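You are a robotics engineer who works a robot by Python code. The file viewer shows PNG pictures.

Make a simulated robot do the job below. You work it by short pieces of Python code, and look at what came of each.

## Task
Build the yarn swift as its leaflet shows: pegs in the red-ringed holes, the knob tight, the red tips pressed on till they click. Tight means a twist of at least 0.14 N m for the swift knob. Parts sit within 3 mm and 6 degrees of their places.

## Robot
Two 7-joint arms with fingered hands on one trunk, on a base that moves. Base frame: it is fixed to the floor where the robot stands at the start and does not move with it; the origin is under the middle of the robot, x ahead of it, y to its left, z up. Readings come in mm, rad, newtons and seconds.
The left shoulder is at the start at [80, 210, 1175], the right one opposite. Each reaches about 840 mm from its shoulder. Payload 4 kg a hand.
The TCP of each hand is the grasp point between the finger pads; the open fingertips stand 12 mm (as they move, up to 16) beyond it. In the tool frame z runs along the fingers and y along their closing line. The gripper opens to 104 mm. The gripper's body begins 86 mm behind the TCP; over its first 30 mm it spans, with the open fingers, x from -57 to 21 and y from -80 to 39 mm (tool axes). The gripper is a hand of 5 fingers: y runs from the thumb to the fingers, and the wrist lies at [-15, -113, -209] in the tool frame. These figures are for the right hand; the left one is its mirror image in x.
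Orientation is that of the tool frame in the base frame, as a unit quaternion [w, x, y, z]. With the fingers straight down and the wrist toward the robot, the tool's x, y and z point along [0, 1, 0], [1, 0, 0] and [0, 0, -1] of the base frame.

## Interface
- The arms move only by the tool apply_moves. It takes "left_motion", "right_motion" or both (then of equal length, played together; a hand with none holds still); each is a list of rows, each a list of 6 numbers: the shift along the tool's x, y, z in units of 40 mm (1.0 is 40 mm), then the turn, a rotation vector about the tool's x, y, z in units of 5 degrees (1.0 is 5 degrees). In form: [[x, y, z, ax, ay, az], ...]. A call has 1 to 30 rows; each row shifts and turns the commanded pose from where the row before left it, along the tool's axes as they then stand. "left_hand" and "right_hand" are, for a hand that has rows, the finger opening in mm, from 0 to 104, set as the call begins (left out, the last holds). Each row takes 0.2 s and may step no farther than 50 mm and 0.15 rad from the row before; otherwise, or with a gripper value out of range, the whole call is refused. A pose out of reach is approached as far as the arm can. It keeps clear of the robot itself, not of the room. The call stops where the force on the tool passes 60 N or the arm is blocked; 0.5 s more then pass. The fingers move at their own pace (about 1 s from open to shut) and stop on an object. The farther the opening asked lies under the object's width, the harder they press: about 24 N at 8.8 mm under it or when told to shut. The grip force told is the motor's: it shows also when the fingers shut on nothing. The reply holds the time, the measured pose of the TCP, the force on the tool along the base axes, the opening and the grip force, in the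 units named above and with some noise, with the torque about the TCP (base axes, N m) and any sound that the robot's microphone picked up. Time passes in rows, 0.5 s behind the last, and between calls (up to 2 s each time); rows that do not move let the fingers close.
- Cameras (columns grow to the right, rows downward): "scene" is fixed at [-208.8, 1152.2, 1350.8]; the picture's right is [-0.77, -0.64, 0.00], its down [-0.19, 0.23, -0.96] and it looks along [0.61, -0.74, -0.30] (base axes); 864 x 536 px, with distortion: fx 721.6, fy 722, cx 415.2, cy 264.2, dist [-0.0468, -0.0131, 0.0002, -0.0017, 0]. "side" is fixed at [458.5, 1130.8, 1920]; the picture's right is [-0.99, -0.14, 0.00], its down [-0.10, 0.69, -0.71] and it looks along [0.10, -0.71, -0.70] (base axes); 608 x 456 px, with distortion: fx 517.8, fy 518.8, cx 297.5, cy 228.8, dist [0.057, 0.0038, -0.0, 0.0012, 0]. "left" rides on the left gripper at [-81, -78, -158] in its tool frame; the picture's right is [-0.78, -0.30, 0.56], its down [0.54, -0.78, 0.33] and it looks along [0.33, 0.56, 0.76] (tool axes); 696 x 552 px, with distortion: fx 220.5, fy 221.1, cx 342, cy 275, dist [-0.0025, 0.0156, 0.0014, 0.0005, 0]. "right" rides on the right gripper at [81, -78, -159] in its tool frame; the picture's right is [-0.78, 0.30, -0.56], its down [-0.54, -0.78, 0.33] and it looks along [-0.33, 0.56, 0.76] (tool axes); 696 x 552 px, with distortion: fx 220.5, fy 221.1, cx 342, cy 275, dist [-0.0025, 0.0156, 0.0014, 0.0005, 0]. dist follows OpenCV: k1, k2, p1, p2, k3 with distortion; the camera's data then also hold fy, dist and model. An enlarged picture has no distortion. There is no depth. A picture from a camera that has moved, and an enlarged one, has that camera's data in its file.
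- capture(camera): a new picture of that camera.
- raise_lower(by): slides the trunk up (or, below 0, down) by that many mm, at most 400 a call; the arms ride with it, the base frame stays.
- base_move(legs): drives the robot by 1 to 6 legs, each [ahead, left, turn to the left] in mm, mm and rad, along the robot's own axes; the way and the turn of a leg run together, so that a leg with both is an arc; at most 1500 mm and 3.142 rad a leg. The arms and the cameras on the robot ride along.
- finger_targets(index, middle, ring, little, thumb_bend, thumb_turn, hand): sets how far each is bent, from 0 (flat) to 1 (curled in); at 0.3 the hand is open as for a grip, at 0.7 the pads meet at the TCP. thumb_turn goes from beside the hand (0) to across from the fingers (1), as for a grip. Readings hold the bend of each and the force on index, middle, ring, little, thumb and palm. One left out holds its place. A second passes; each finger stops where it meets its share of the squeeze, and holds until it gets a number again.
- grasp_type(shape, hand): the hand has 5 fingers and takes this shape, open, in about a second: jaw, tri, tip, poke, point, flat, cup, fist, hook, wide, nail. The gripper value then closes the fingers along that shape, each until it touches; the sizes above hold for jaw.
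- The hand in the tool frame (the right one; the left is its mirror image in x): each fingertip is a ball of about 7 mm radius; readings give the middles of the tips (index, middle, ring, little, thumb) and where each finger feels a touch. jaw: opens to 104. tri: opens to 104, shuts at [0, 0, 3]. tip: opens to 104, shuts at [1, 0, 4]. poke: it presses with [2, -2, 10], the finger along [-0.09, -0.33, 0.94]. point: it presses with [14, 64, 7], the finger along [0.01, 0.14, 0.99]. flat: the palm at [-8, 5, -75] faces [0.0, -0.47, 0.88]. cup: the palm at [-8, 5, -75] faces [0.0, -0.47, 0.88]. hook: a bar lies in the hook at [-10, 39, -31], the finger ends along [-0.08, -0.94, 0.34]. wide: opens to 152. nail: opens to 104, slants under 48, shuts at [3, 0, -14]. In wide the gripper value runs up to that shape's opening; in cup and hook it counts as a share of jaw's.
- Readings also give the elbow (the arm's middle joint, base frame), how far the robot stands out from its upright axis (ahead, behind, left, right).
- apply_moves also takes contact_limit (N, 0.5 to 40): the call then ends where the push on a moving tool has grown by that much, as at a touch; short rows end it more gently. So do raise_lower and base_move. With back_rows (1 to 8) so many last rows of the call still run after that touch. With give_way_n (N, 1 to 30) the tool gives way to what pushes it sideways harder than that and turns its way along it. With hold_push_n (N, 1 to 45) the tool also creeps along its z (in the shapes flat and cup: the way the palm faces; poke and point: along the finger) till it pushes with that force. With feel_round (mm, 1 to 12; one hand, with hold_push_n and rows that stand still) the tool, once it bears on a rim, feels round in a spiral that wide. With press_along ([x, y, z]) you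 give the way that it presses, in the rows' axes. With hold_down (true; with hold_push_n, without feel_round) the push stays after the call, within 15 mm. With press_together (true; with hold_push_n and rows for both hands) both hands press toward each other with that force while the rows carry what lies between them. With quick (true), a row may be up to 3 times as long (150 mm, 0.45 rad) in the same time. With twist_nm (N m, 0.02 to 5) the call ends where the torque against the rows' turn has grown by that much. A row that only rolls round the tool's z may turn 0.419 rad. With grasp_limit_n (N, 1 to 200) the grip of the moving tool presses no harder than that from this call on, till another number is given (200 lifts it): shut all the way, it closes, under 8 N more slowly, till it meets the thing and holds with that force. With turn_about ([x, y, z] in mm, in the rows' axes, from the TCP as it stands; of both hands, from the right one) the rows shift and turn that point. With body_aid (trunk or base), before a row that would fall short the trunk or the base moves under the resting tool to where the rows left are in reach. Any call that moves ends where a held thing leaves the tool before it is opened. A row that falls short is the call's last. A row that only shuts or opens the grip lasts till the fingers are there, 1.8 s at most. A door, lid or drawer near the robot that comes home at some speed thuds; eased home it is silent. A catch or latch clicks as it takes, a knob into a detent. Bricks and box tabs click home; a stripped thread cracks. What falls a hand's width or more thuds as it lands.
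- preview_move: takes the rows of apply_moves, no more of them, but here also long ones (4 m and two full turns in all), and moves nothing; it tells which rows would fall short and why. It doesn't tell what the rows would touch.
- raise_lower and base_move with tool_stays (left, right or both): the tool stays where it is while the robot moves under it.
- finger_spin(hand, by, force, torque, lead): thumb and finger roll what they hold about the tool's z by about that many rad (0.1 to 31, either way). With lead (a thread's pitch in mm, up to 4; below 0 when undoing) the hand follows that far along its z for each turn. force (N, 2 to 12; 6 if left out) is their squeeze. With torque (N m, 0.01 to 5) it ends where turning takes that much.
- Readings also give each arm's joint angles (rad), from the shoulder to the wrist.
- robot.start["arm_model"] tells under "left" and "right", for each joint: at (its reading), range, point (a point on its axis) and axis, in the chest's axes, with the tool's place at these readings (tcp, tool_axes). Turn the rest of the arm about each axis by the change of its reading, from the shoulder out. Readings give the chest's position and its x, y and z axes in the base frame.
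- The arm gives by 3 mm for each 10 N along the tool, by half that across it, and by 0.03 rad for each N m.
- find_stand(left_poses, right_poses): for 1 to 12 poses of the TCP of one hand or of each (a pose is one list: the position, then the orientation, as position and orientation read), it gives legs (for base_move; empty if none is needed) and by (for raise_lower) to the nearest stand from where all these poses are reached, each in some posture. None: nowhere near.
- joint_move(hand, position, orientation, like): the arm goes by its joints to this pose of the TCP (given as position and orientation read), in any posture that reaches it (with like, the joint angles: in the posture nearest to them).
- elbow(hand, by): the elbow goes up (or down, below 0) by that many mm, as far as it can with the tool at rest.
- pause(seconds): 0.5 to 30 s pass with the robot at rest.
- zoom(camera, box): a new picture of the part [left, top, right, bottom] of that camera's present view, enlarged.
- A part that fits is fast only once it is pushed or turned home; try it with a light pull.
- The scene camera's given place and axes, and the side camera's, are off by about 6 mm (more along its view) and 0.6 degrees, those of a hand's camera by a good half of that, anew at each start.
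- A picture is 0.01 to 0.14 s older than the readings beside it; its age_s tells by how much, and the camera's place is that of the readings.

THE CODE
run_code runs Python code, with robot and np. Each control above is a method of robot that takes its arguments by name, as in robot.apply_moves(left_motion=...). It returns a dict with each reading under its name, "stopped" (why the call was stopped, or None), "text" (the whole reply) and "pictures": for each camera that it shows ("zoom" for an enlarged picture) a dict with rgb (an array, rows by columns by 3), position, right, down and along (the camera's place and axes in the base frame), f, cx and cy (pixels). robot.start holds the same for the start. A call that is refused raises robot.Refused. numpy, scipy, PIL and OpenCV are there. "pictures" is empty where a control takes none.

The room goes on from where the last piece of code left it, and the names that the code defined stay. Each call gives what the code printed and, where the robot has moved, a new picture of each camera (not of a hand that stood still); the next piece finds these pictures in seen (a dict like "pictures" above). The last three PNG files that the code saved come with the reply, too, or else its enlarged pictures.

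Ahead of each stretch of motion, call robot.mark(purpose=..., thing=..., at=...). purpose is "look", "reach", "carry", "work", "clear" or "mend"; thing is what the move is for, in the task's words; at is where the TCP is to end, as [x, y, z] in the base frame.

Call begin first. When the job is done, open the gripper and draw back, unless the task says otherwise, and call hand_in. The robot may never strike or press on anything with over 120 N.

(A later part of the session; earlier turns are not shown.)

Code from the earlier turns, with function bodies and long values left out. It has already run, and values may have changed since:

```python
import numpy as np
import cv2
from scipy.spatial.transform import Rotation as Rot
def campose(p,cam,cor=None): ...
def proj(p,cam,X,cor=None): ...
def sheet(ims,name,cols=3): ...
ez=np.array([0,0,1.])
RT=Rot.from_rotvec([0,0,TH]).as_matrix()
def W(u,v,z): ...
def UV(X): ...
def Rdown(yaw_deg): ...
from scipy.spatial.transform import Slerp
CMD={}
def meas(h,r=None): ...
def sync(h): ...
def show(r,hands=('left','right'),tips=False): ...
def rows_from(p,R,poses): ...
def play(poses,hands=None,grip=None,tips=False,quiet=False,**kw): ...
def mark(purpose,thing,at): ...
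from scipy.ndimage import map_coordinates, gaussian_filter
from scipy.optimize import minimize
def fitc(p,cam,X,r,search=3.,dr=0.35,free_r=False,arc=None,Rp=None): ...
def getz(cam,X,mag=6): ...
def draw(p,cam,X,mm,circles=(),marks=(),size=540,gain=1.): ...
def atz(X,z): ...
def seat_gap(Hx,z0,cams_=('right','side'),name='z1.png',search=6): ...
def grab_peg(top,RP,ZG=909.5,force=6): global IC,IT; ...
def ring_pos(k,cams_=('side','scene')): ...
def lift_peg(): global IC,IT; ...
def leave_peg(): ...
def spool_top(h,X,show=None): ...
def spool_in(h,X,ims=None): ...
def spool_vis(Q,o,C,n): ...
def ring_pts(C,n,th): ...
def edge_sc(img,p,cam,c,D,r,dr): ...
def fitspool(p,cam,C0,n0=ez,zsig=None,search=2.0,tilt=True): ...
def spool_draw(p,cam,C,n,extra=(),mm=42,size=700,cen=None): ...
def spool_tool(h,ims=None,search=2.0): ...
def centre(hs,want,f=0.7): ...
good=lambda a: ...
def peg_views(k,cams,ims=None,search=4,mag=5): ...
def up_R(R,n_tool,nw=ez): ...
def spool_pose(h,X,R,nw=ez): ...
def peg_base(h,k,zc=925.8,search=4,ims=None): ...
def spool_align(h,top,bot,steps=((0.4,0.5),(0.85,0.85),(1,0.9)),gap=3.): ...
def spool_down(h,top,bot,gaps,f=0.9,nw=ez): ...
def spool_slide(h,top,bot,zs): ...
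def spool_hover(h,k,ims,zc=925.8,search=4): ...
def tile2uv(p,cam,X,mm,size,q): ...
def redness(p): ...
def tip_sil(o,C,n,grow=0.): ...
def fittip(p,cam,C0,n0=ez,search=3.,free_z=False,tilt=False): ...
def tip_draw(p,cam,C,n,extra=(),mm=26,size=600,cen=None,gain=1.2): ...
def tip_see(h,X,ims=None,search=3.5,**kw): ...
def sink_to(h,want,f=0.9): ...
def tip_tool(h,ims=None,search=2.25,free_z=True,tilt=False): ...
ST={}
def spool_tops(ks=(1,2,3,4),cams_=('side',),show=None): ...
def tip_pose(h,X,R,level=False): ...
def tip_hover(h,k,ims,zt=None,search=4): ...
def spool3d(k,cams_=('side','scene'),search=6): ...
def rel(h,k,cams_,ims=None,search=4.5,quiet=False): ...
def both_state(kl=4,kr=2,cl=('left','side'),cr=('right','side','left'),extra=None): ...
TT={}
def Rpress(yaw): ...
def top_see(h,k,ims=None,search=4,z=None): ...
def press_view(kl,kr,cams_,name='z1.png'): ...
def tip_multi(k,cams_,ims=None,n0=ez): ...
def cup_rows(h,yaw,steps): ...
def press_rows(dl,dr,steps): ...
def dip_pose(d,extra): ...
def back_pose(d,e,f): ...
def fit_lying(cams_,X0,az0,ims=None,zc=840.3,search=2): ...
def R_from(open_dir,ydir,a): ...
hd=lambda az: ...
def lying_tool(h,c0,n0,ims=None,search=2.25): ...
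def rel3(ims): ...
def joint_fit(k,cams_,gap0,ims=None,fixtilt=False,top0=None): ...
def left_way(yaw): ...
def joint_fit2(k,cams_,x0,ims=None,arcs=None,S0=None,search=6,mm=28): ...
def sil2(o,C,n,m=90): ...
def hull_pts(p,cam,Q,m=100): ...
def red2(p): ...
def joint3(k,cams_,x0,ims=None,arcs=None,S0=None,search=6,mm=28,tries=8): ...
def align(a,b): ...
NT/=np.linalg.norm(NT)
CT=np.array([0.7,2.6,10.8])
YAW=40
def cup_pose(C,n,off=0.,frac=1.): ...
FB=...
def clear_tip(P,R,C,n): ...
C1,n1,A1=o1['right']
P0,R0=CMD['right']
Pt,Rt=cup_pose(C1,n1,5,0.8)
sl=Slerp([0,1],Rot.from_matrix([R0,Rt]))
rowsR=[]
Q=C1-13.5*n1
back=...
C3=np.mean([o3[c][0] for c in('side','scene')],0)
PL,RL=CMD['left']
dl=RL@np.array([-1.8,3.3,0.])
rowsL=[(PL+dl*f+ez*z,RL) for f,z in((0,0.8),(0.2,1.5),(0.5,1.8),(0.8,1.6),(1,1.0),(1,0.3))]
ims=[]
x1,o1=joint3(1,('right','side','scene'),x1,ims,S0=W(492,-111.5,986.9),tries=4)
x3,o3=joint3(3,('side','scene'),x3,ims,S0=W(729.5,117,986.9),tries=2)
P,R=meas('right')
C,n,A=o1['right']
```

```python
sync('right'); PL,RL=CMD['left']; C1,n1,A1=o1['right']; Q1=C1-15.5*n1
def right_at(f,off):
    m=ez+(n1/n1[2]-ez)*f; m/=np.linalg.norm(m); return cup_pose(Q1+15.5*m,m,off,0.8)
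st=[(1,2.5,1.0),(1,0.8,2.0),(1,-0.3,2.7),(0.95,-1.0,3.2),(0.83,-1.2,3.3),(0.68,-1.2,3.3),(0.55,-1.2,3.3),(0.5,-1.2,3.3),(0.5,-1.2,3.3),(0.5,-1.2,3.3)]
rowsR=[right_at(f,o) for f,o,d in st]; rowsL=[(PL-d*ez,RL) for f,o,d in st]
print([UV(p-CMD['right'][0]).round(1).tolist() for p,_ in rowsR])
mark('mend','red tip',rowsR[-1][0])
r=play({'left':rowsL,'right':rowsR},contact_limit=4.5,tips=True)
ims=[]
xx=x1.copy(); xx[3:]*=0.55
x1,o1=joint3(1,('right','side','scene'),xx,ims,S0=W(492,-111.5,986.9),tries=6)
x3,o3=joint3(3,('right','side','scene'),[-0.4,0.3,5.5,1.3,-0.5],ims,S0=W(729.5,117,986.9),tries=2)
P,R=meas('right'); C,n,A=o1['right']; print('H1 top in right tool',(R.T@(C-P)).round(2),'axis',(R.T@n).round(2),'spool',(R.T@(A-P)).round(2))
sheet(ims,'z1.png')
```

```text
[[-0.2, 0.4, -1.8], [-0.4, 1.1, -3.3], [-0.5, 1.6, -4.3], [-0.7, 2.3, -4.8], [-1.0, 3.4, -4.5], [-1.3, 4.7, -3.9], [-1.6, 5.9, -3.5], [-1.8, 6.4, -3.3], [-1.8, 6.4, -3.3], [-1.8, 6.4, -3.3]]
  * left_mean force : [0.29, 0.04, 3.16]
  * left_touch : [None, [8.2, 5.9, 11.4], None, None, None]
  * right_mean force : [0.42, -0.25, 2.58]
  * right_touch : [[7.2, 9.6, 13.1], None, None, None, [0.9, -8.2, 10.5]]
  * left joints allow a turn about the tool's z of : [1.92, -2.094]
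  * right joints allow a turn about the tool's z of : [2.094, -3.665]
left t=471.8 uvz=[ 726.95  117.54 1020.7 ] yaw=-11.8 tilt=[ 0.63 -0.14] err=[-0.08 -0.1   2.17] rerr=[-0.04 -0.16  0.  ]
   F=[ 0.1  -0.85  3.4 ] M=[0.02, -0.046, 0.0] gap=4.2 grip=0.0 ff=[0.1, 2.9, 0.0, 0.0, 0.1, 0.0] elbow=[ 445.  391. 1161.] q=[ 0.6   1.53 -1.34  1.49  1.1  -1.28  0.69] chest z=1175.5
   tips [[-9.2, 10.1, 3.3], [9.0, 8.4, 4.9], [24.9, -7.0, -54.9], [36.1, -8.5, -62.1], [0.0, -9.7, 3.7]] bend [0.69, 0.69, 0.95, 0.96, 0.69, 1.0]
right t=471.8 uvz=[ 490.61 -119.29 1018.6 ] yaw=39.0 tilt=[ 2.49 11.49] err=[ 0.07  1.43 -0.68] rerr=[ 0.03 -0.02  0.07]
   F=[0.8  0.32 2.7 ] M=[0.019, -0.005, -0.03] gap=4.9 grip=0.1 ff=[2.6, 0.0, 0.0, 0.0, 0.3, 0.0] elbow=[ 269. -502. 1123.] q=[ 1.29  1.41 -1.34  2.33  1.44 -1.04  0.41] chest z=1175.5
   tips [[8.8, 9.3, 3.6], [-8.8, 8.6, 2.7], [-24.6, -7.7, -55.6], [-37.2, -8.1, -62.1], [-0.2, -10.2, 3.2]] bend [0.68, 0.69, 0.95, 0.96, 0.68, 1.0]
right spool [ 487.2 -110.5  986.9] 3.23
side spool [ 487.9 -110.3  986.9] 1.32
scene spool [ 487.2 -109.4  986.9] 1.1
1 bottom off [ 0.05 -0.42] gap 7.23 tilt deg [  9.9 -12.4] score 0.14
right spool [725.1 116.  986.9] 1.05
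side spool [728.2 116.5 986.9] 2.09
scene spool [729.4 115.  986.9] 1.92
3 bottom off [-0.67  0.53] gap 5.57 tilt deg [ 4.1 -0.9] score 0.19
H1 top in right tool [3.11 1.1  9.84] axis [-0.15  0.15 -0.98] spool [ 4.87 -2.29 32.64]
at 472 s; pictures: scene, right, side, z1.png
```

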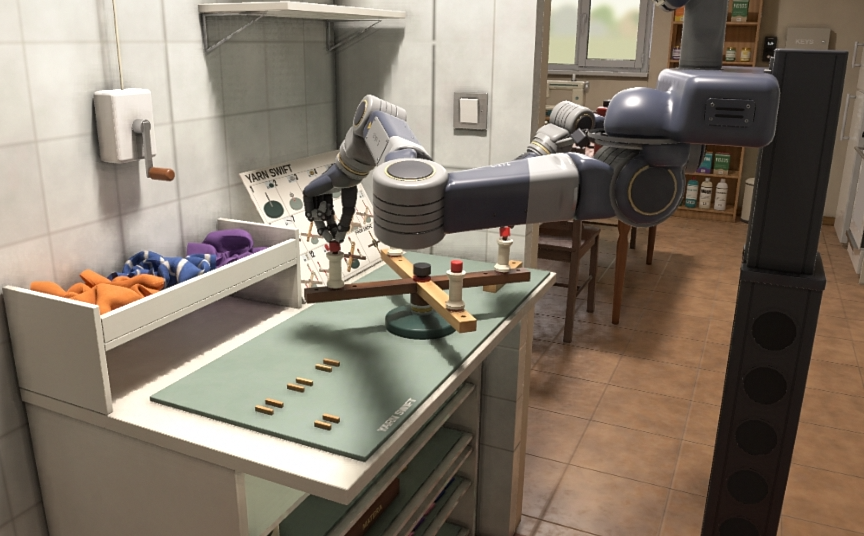

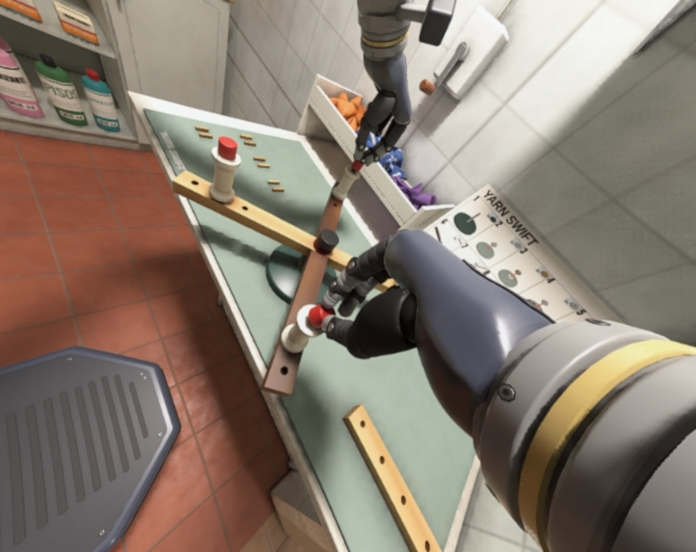

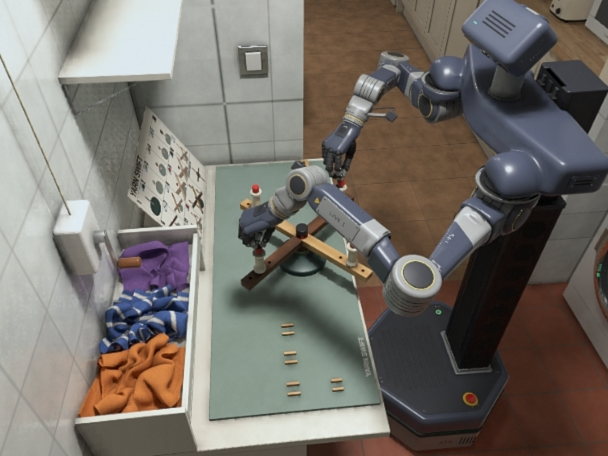

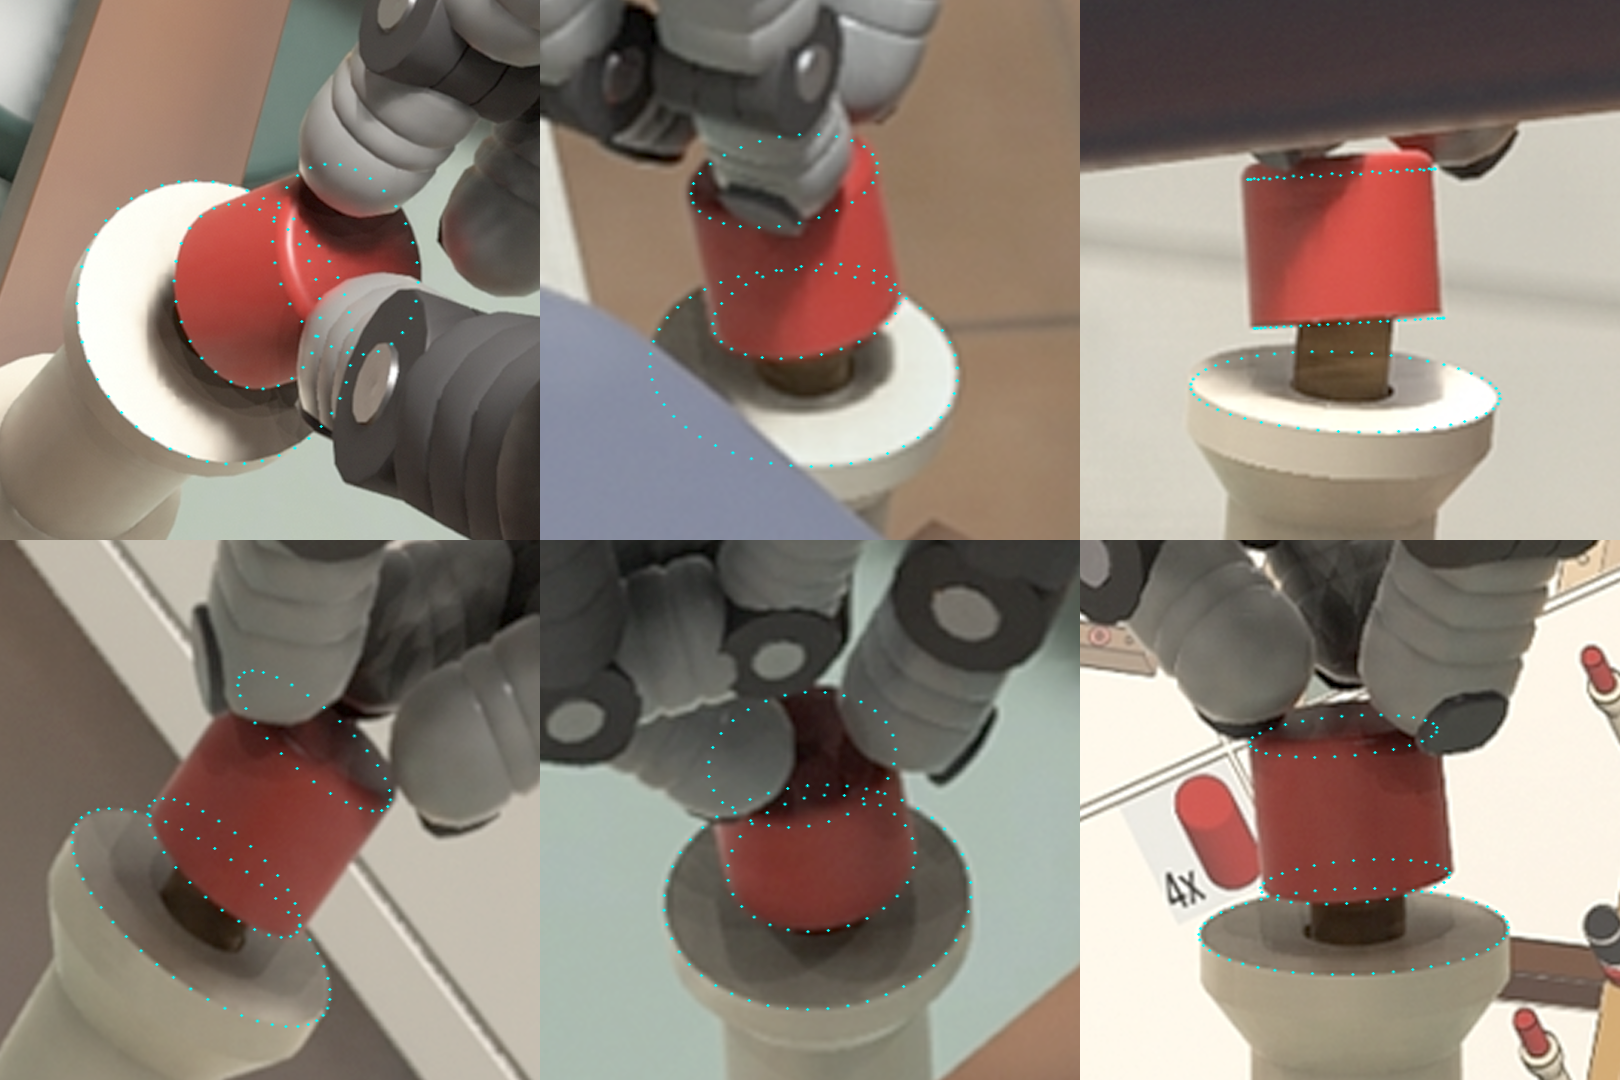

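```python
NT=np.array([-0.01,0.13,-1.]); NT/=np.linalg.norm(NT)
sync('right'); P0,R0=CMD['right']; C1,n1,A1=o1['right']; c=np.array([3.1,1.1,11.3]); X0=P0+R0@c
Rf=cup_pose(C1,ez)[1]; sl=Slerp([0,1],Rot.from_matrix([R0,Rf])); D=15.5*(ez-n1); D[:2]*=1.15; D[2]+=0.2
print(UV(D).round(2),np.degrees(Rot.from_matrix(R0.T@Rf).magnitude()).round(1))
rowsR=[(X0+D*f-sl(f).as_matrix()@c,sl(f).as_matrix()) for f in(0.12,0.32,0.55,0.77,0.92,1,1,1)]
mark('mend','red tip',rowsR[-1][0])
r=play({'right':rowsR},contact_limit=4,tips=True); show(r,('left',))
ims=[]
x1,o1=joint3(1,('right','side','scene'),[0,0,7.5,0.5,-0.5],ims,S0=W(487.5,-110,986.9),tries=6)
x3,o3=joint3(3,('right','side','scene'),[-0.4,0.3,5.5,1.3,-0.5],ims,S0=W(728.5,116,986.9),tries=2)
P,R=meas('right'); C,n,A=o1['right']; print('H1 top in right tool',(R.T@(C-P)).round(2),'axis',(R.T@n).round(2),'spool',(R.T@(A-P)).round(2))
sheet(ims,'z1.png')
```

```text
[-2.99  3.77  0.77] 8.1
  * left_mean force : [0.5, 0.13, 2.7]
  * left_touch : [[-6.6, 11.7, 11.9], [7.3, 7.4, 12.1], None, None, None]
  * right_mean force : [-0.1, -0.07, 1.9]
  * right_touch : [[7.7, 8.7, 10.9], None, None, None, [1.2, -8.2, 9.9]]
  * right joints allow a turn about the tool's z of : [1.92, -3.84]
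right t=473.9 uvz=[ 486.51 -114.58 1021.3 ] yaw=40.0 tilt=[5.92 4.53] err=[-0.43 -0.43  1.32] rerr=[ 0.23  0.11 -0.05]
   F=[ 0.15 -0.24  2.9 ] M=[0.017, -0.014, -0.01] gap=4.8 grip=0.0 ff=[1.6, 0.0, 0.0, 0.1, 0.6, 0.1] elbow=[ 299. -499. 1158.] q=[ 1.19  1.53 -1.32  2.39  1.33 -1.1   0.57] chest z=1175.1
   tips [[8.8, 9.3, 3.6], [-8.8, 8.6, 2.7], [-24.6, -7.7, -55.6], [-37.2, -8.1, -62.1], [-0.2, -10.2, 3.2]] bend [0.68, 0.69, 0.95, 0.96, 0.68, 1.0]
  * left_mean force : [0.5, 0.13, 2.7]
  * left_touch : [[-6.6, 11.7, 11.9], [7.3, 7.4, 12.1], None, None, None]
  * right_mean force : [-0.1, -0.07, 1.9]
  * right_touch : [[7.7, 8.7, 10.9], None, None, None, [1.2, -8.2, 9.9]]
  * right joints allow a turn about the tool's z of : [1.92, -3.84]
left t=473.9 uvz=[ 726.73  117.49 1020.3 ] yaw=-11.8 tilt=[ 0.47 -0.11] err=[-0.3  -0.15  1.77] rerr=[0. 0. 0.]
   F=[ 1.63 -0.91  2.7 ] M=[-0.012, -0.007, 0.04] gap=3.1 grip=0.0 ff=[1.4, 1.1, 0.0, 0.0, 0.0, 0.0] elbow=[ 445.  391. 1161.] q=[ 0.6   1.53 -1.33  1.5   1.11 -1.28  0.69] chest z=1175.1
right spool [ 485.7 -109.1  986.9] 3.08
side spool [ 485.4 -109.5  986.9] 1.29
scene spool [ 484.8 -108.3  986.9] 1.04
1 bottom off [-0.5  -0.24] gap 7.21 tilt deg [ 8.7 -7.5] score 0.17
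right spool [729.3 116.6 986.9] 1.11
side spool [728.7 116.5 986.9] 2.05
scene spool [728.7 116.3 986.9] 1.81
3 bottom off [-0.56  0.31] gap 5.54 tilt deg [ 4.  -0.8] score 0.18
H1 top in right tool [ 1.77  1.38 11.78] axis [-0.2   0.16 -0.97] spool [ 4.89 -1.57 34.46]
at 474 s; pictures: scene, right, side, z1.png
```

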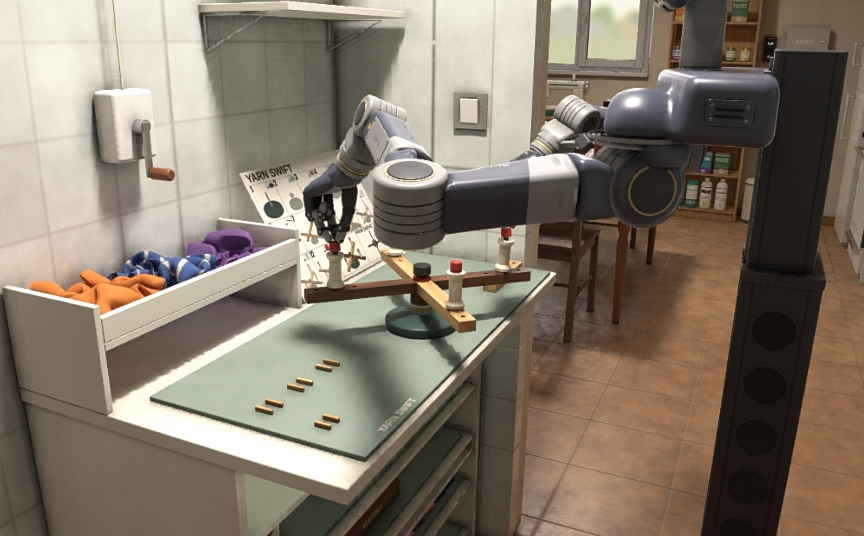

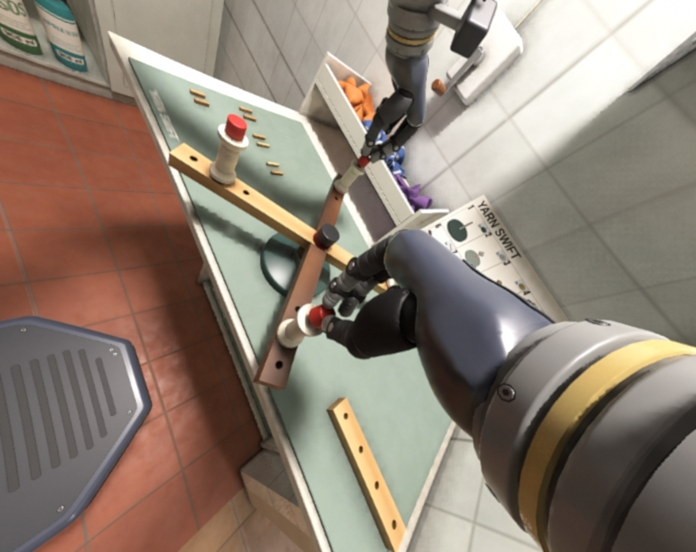

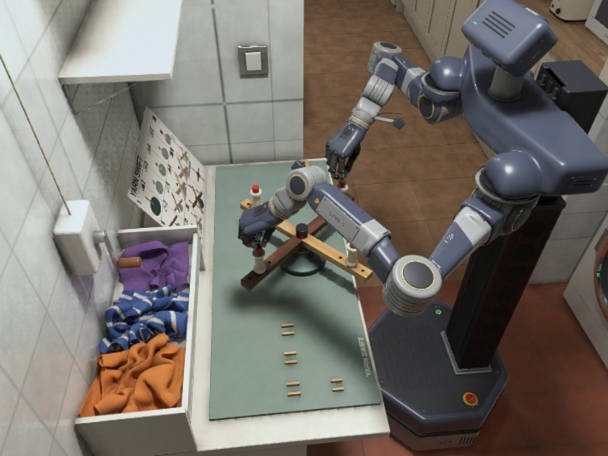

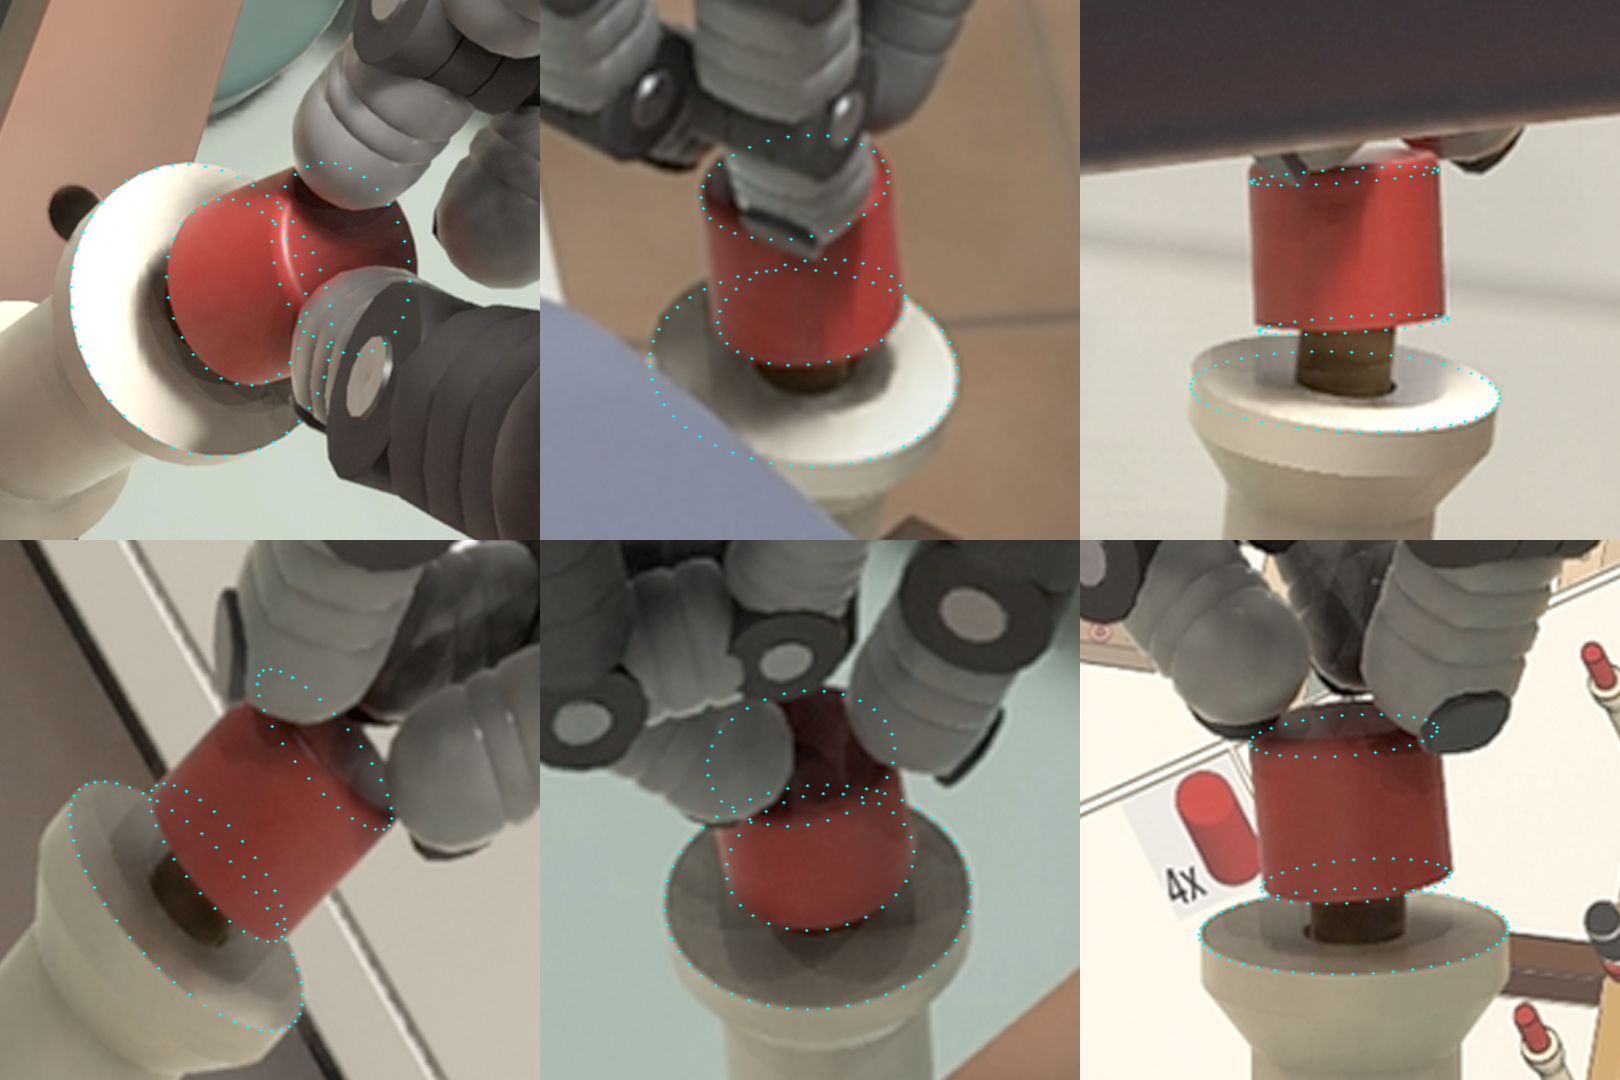

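```python
def tri_pts(obs):
    M=[];b=[]
    for cam,p,A in obs:
        o,_=campose(p,cam); v=(A-o)/np.linalg.norm(A-o); Pm=np.eye(3)-np.outer(v,v); M.append(Pm); b.append(Pm@o)
    return np.linalg.lstsq(np.vstack(M),np.concatenate(b),rcond=None)[0]
for k,S0,cams_ in((4,W(497,121,983),('side','scene')),(2,W(725,-115,991),('side','left')),(3,W(728.7,116.4,986.9),('side','scene')),(1,W(485.4,-109.3,986.9),('side','scene','right'))):
    obs=[]
    for cam in cams_:
        p=getz(cam,S0,6); A,s,_=fitc(p,cam,S0,[16],search=9); obs.append((cam,p,A)); print(k,cam,UV(A).round(1),round(s,2))
    print('  ->',k,UV(tri_pts(obs)).round(1),'was',UV(ST[k]).round(1))
ims=[draw(getz(cam,X,m),cam,X,mm,size=540,gain=1.3) for cam,X,m,mm in(('scene',W(488,-110,960),5,55),('right',W(488,-110,960),3,55),('scene',W(610,2,930),4,70),('scene',W(726,119,960),5,55),('left',W(610,2,930),2.5,70),('right',W(610,2,930),3,70))]
sheet(ims,'z1.png')
```

```text
4 side [493.8 115.9 983. ] 1.27
4 scene [493.3 122.7 983. ] 0.71
  -> 4 [494.7 116.4 981.9] was [492.8 116.9 986.9]
2 side [ 726.1 -110.   991. ] 1.52
2 left [ 724.9 -110.4  991. ] 1.6
  -> 2 [ 726.1 -112.3  988.9] was [ 728.9 -110.6  986.9]
3 side [728.7 116.5 986.9] 2.0
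3 scene [728.7 116.3 986.9] 1.79
  -> 3 [728.7 116.4 986.9] was [724.9 121.4 986.9]
1 side [ 485.2 -109.5  986.9] 1.29
1 scene [ 484.9 -108.3  986.9] 1.04
1 right [ 485.7 -109.1  986.9] 3.09
  -> 1 [ 485.3 -109.2  986.9] was [ 495.5 -116.6  986.9]
at 474 s; pictures: z1.png
```

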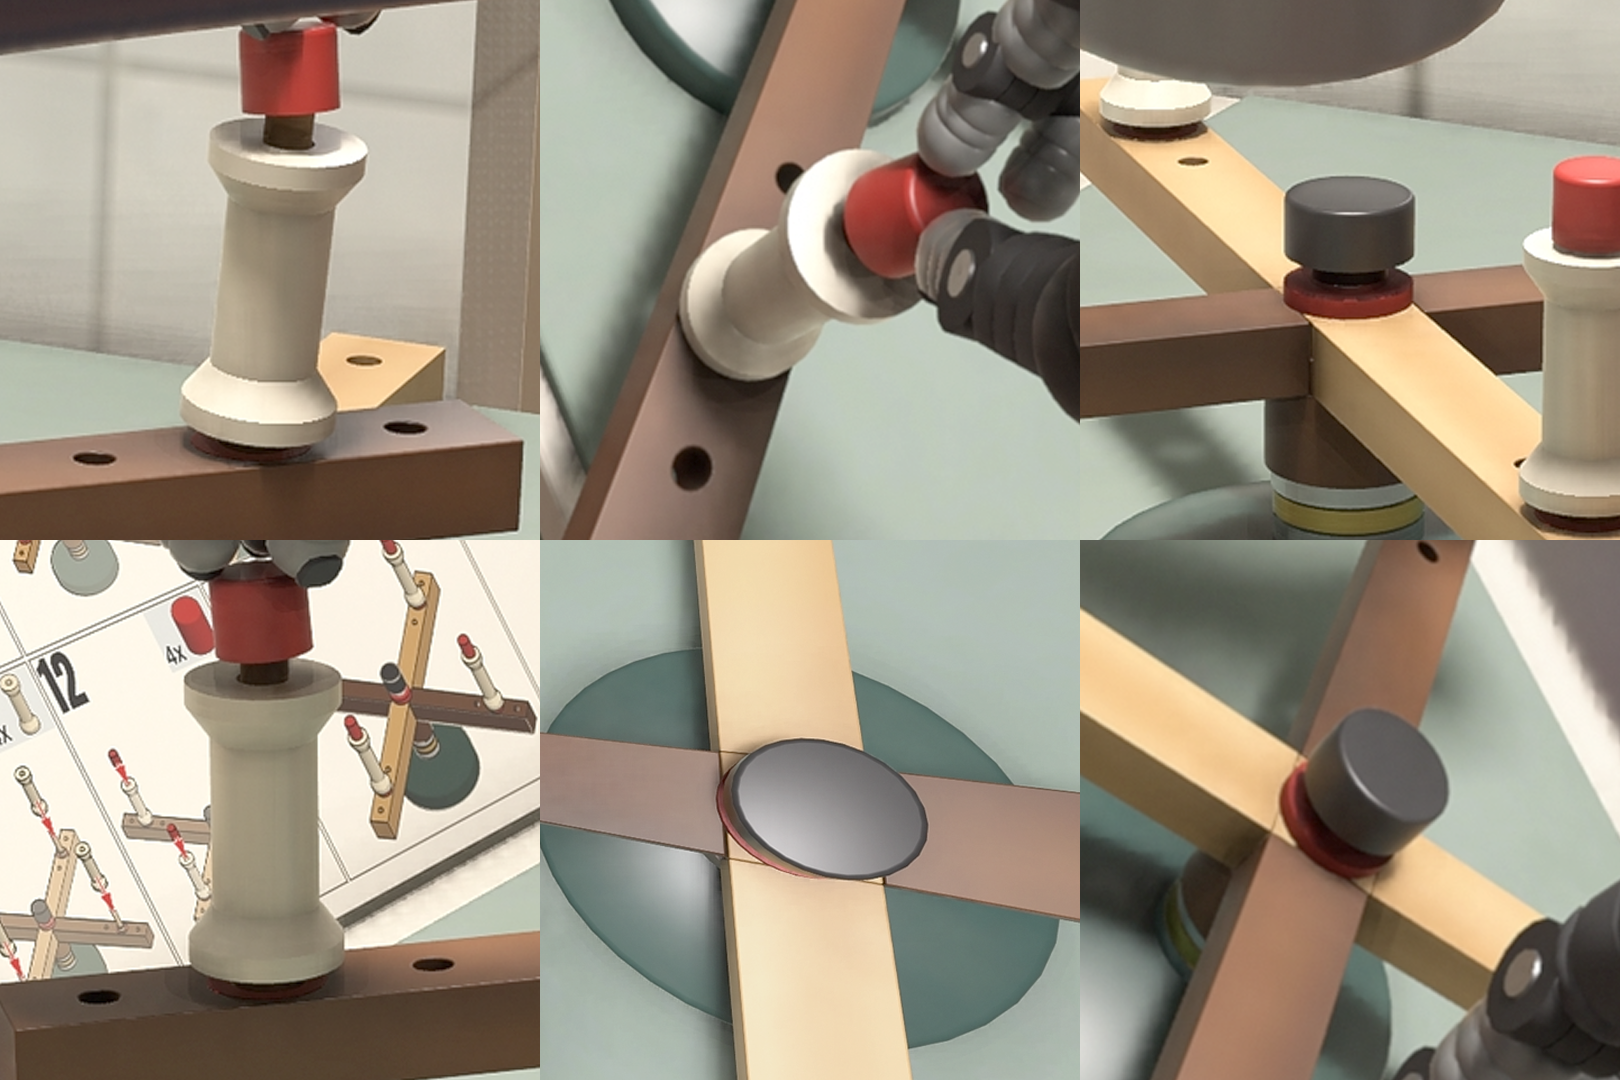

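```python
(PL,RL0),(PR,RR0)=CMD['left'],CMD['right']
st=[(0.6,0.3,0.25),(1.3,1.0,0.55),(2.0,2.2,0.8),(2.6,4.2,0.95),(2.8,6.5,1)]
mark('mend','red tip',PR+W(6,-5,6.5))
r=play({'left':[(PL+a*ez,RL0) for a,b,f in st],'right':[(PR+W(6*f,-5*f,b),RR0) for a,b,f in st]},tips=True)
ims=[]
x1,o1=joint3(1,('right','side','scene'),[0,0,7.3,3.5,-3.2],ims,S0=W(490,-111.5,986.9),tries=5)
x3,o3=joint3(3,('right','side','scene'),[-0.4,0.3,5.5,1.3,-0.5],ims,S0=W(728.5,116,986.9),tries=2)
P,R=meas('right'); C,n,A=o1['right']; print('H1 top in right tool',(R.T@(C-P)).round(2),'axis',(R.T@n).round(2),'spool',(R.T@(A-P)).round(2))
sheet(ims,'z1.png')
sheet([draw(getz(cam,X,m),cam,X,mm,size=540,gain=1.3) for cam,X,m,mm in(('scene',W(490,-111,960),5,55),('right',W(490,-111,960),3,55))],'z2.png')
```

```text
* left joints allow a turn about the tool's z of : [1.92, -2.094]
  * right joints allow a turn about the tool's z of : [2.094, -3.665]
left t=475.3 uvz=[ 725.98  116.54 1021.9 ] yaw=-11.8 tilt=[ 0.47 -0.11] err=[-1.05 -1.1   0.57] rerr=[0. 0. 0.]
   F=[-0.27 -0.24  0.6 ] M=[0.017, 0.027, 0.0] gap=4.1 grip=0.0 ff=[0.0, 0.0, 0.0, 0.0, 0.1, 0.1] elbow=[ 443.  393. 1161.] q=[ 0.6   1.54 -1.33  1.49  1.11 -1.29  0.69] chest z=1175.0
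   tips [[-8.5, 9.6, 3.5], [8.2, 9.2, 3.6], [24.9, -7.0, -54.9], [36.1, -8.5, -62.1], [0.0, -9.7, 3.7]] bend [0.68, 0.68, 0.95, 0.96, 0.69, 1.0]
right t=475.3 uvz=[ 493.71 -118.81 1027.4 ] yaw=40.0 tilt=[5.86 4.44] err=[0.77 0.34 0.92] rerr=[ 0.13  0.17 -0.06]
   F=[-0.09 -0.8   0.  ] M=[0.002, 0.01, -0.01] gap=5.1 grip=0.1 ff=[0.0, 0.1, 0.0, 0.1, 0.0, 0.0] elbow=[ 300. -494. 1159.] q=[ 1.2   1.54 -1.29  2.36  1.37 -1.11  0.53] chest z=1175.0
   tips [[9.0, 8.7, 3.0], [-8.8, 8.6, 2.7], [-24.6, -7.7, -55.6], [-37.2, -8.1, -62.1], [-0.2, -10.2, 3.2]] bend [0.69, 0.69, 0.95, 0.96, 0.69, 1.0]
right spool [ 491.7 -110.9  986.9] 3.18
side spool [ 490.6 -111.7  986.9] 1.21
scene spool [ 490.7 -111.7  986.9] 1.5
1 bottom off [ 0.14 -0.48] gap 6.8 tilt deg [10.7 -6.6] score 0.22
right spool [729.6 116.5 986.9] 1.02
side spool [729.3 116.4 986.9] 2.12
scene spool [729.6 115.9 986.9] 1.81
3 bottom off [-0.48  0.46] gap 5.53 tilt deg [ 4.8 -1.2] score 0.17
H1 top in right tool [ 3.69  2.09 18.48] axis [-0.21  0.19 -0.96] spool [ 7.56 -1.67 40.57]
at 475 s; pictures: scene, right, side, z1.png, z2.png
```

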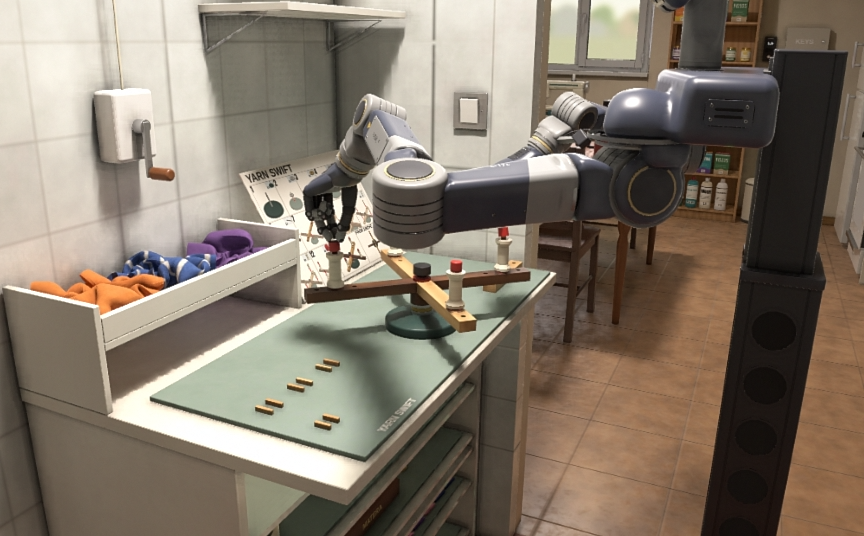

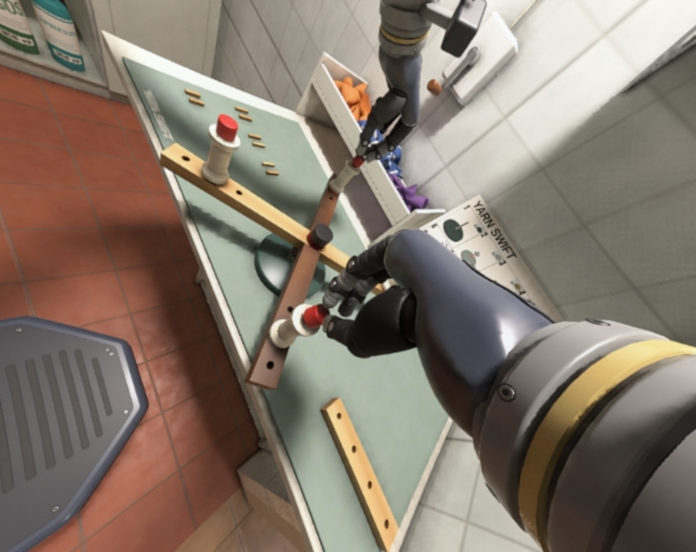

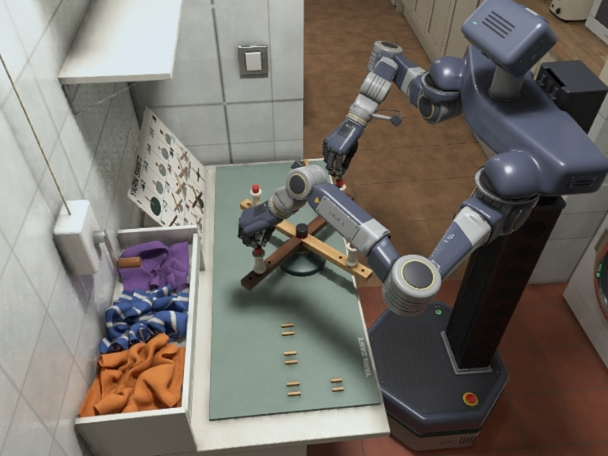

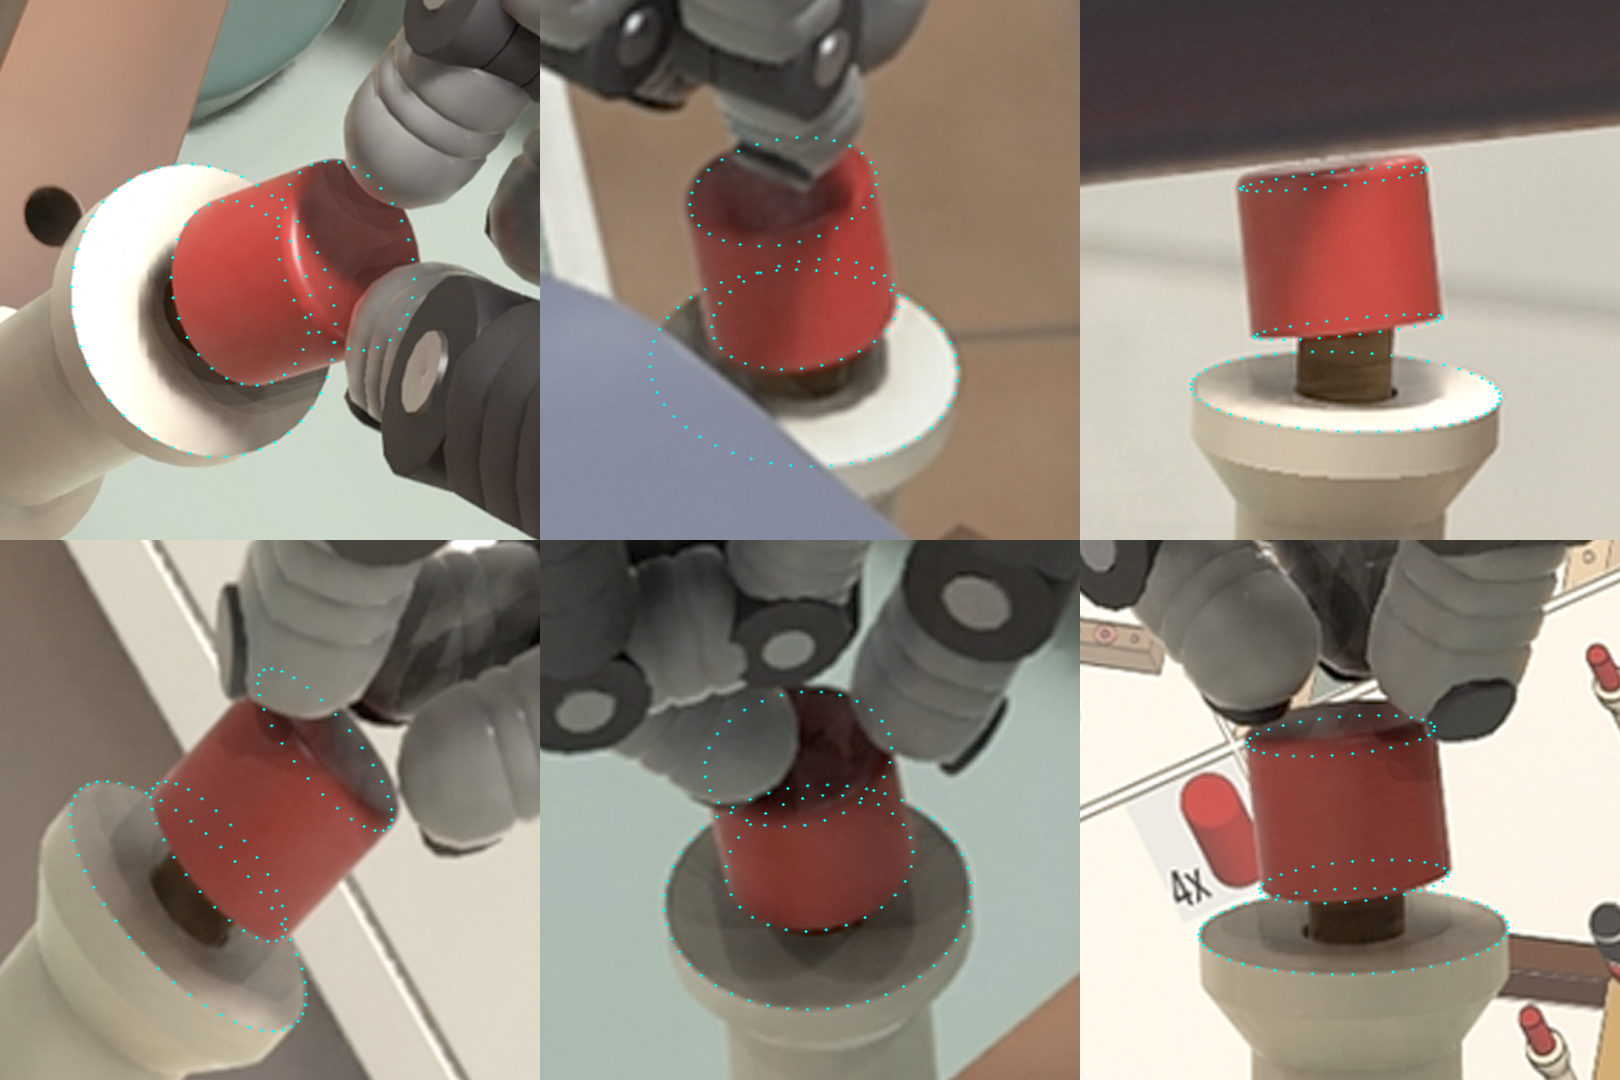

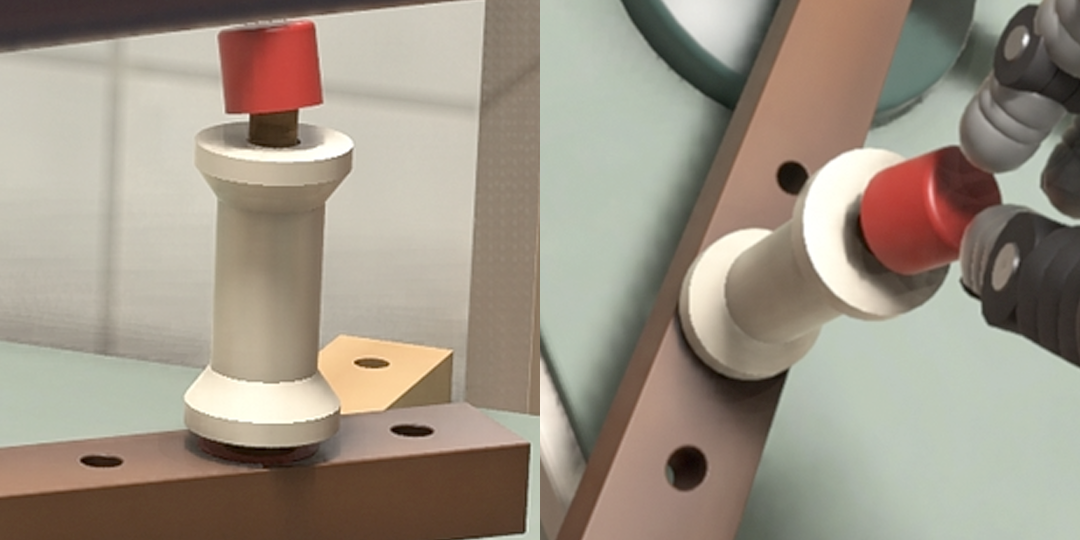

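```python
NT=np.array([0.03,0.11,-1.]); NT/=np.linalg.norm(NT); CT=np.array([2.0,1.5,11.5])
sync('right'); P0,R0=CMD['right']; PL,RL=CMD['left']; C1,n1,A1=o1['right']
Pf,Rf=cup_pose(C1,ez); sl=Slerp([0,1],Rot.from_matrix([R0,Rf])); X0=P0+R0@CT; D=C1-X0; print(UV(D).round(1))
hs=-atz(n1,0)/np.linalg.norm(n1[:2])
st=[(0.4,0.2,0,0,0.3),(0.85,0.5,0,0,0.9),(1,0.78,0,0,1.5),(1,1,0,0,2.1),(1,1,0.8,0.3,2.8),(1,1,1.6,0.7,3.5),(1,1,2.2,1.0,4.0),(1,1,2.2,1.0,4.0),(1,1,2.2,1.0,4.0)]
rowsR=[(X0+atz(D,0)*f+ez*(D[2]*g-d)+hs*s-sl(f).as_matrix()@CT,sl(f).as_matrix()) for f,g,d,s,l in st]
rowsL=[(PL-l*ez,RL) for f,g,d,s,l in st]
mark('work','red tips',rowsR[-1][0])
r=play({'left':rowsL,'right':rowsR},contact_limit=7,tips=True)
def look13(S1,S3,tries=4):
    global x1,o1,x3,o3
    ims=[]
    x1,o1=joint3(1,('right','side','scene'),x1*[1,1,1,0.7,0.7],ims,S0=S1,tries=tries)
    x3,o3=joint3(3,('right','side','scene'),x3,ims,S0=S3,tries=2)
    P,R=meas('right'); C,n,A=o1['right']; print('H1 top in right tool',(R.T@(C-P)).round(2),'axis',(R.T@n).round(2))
    sheet(ims,'z1.png')
    sheet([draw(getz(cam,X,m),cam,X,mm,size=540,gain=1.3) for cam,X,m,mm in(('scene',atz(S1,960),5,55),('right',atz(S1,960),3,55),('scene',atz(S3,960),5,55))],'z2.png')
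look13(W(490.5,-111.5,986.9),W(729,116.3,986.9))
```

```text
[ 0.1  2.2 -6.9]
  * left_mean force : [0.02, -0.1, 3.05]
  * left_touch : [None, [4.1, 5.8, 11.2], None, None, None]
  * right_mean force : [0.29, 0.22, 3.19]
  * right_touch : [[7.4, 11.3, 11.8], None, None, None, [0.5, -6.4, 8.6]]
  * left joints allow a turn about the tool's z of : [1.92, -2.094]
  * right joints allow a turn about the tool's z of : [2.094, -3.665]
left t=477.6 uvz=[ 725.91  116.66 1019.3 ] yaw=-11.8 tilt=[ 0.63 -0.14] err=[-1.12 -0.97  1.97] rerr=[-0.04 -0.16  0.  ]
   F=[ 0.92 -0.43  3.3 ] M=[0.012, -0.034, 0.01] gap=4.0 grip=0.0 ff=[0.1, 3.6, 0.1, 0.0, 0.2, 0.0] elbow=[ 444.  393. 1162.] q=[ 0.6   1.53 -1.33  1.49  1.1  -1.28  0.69] chest z=1175.1
   tips [[-8.5, 9.6, 3.5], [8.7, 8.2, 4.1], [24.9, -7.0, -54.9], [36.1, -8.5, -62.1], [0.0, -9.7, 3.7]] bend [0.68, 0.69, 0.95, 0.96, 0.69, 1.0]
right t=477.6 uvz=[ 493.65 -116.94 1020.4 ] yaw=40.1 tilt=[3.76 5.21] err=[ 0.28 -0.69  2.08] rerr=[-0.14 -0.08  0.18]
   F=[0.44 0.1  3.8 ] M=[0.036, -0.019, -0.01] gap=5.0 grip=0.0 ff=[2.7, 0.0, 0.0, 0.0, 0.8, 0.0] elbow=[ 303. -496. 1155.] q=[ 1.19  1.51 -1.32  2.34  1.38 -1.1   0.51] chest z=1175.1
   tips [[7.9, 9.6, 3.9], [-8.8, 8.6, 2.7], [-24.6, -7.7, -55.6], [-37.2, -8.1, -62.1], [-0.2, -10.2, 3.2]] bend [0.68, 0.69, 0.95, 0.96, 0.68, 1.0]
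right spool [ 493.7 -112.3  986.9] 3.02
side spool [ 491.7 -112.7  986.9] 1.3
scene spool [ 492.5 -113.8  986.9] 1.5
1 bottom off [ 0.12 -0.25] gap 5.92 tilt deg [11.7 -4. ] score 0.22
right spool [728.3 114.9 986.9] 0.99
side spool [728.6 118.4 986.9] 2.14
scene spool [728.1 118.6 986.9] 1.83
3 bottom off [-0.5   0.58] gap 5.63 tilt deg [ 3.8 -0. ] score 0.16
H1 top in right tool [ 0.03  3.37 12.39] axis [-0.16  0.22 -0.96]
at 478 s; pictures: scene, right, side, z1.png, z2.png
```

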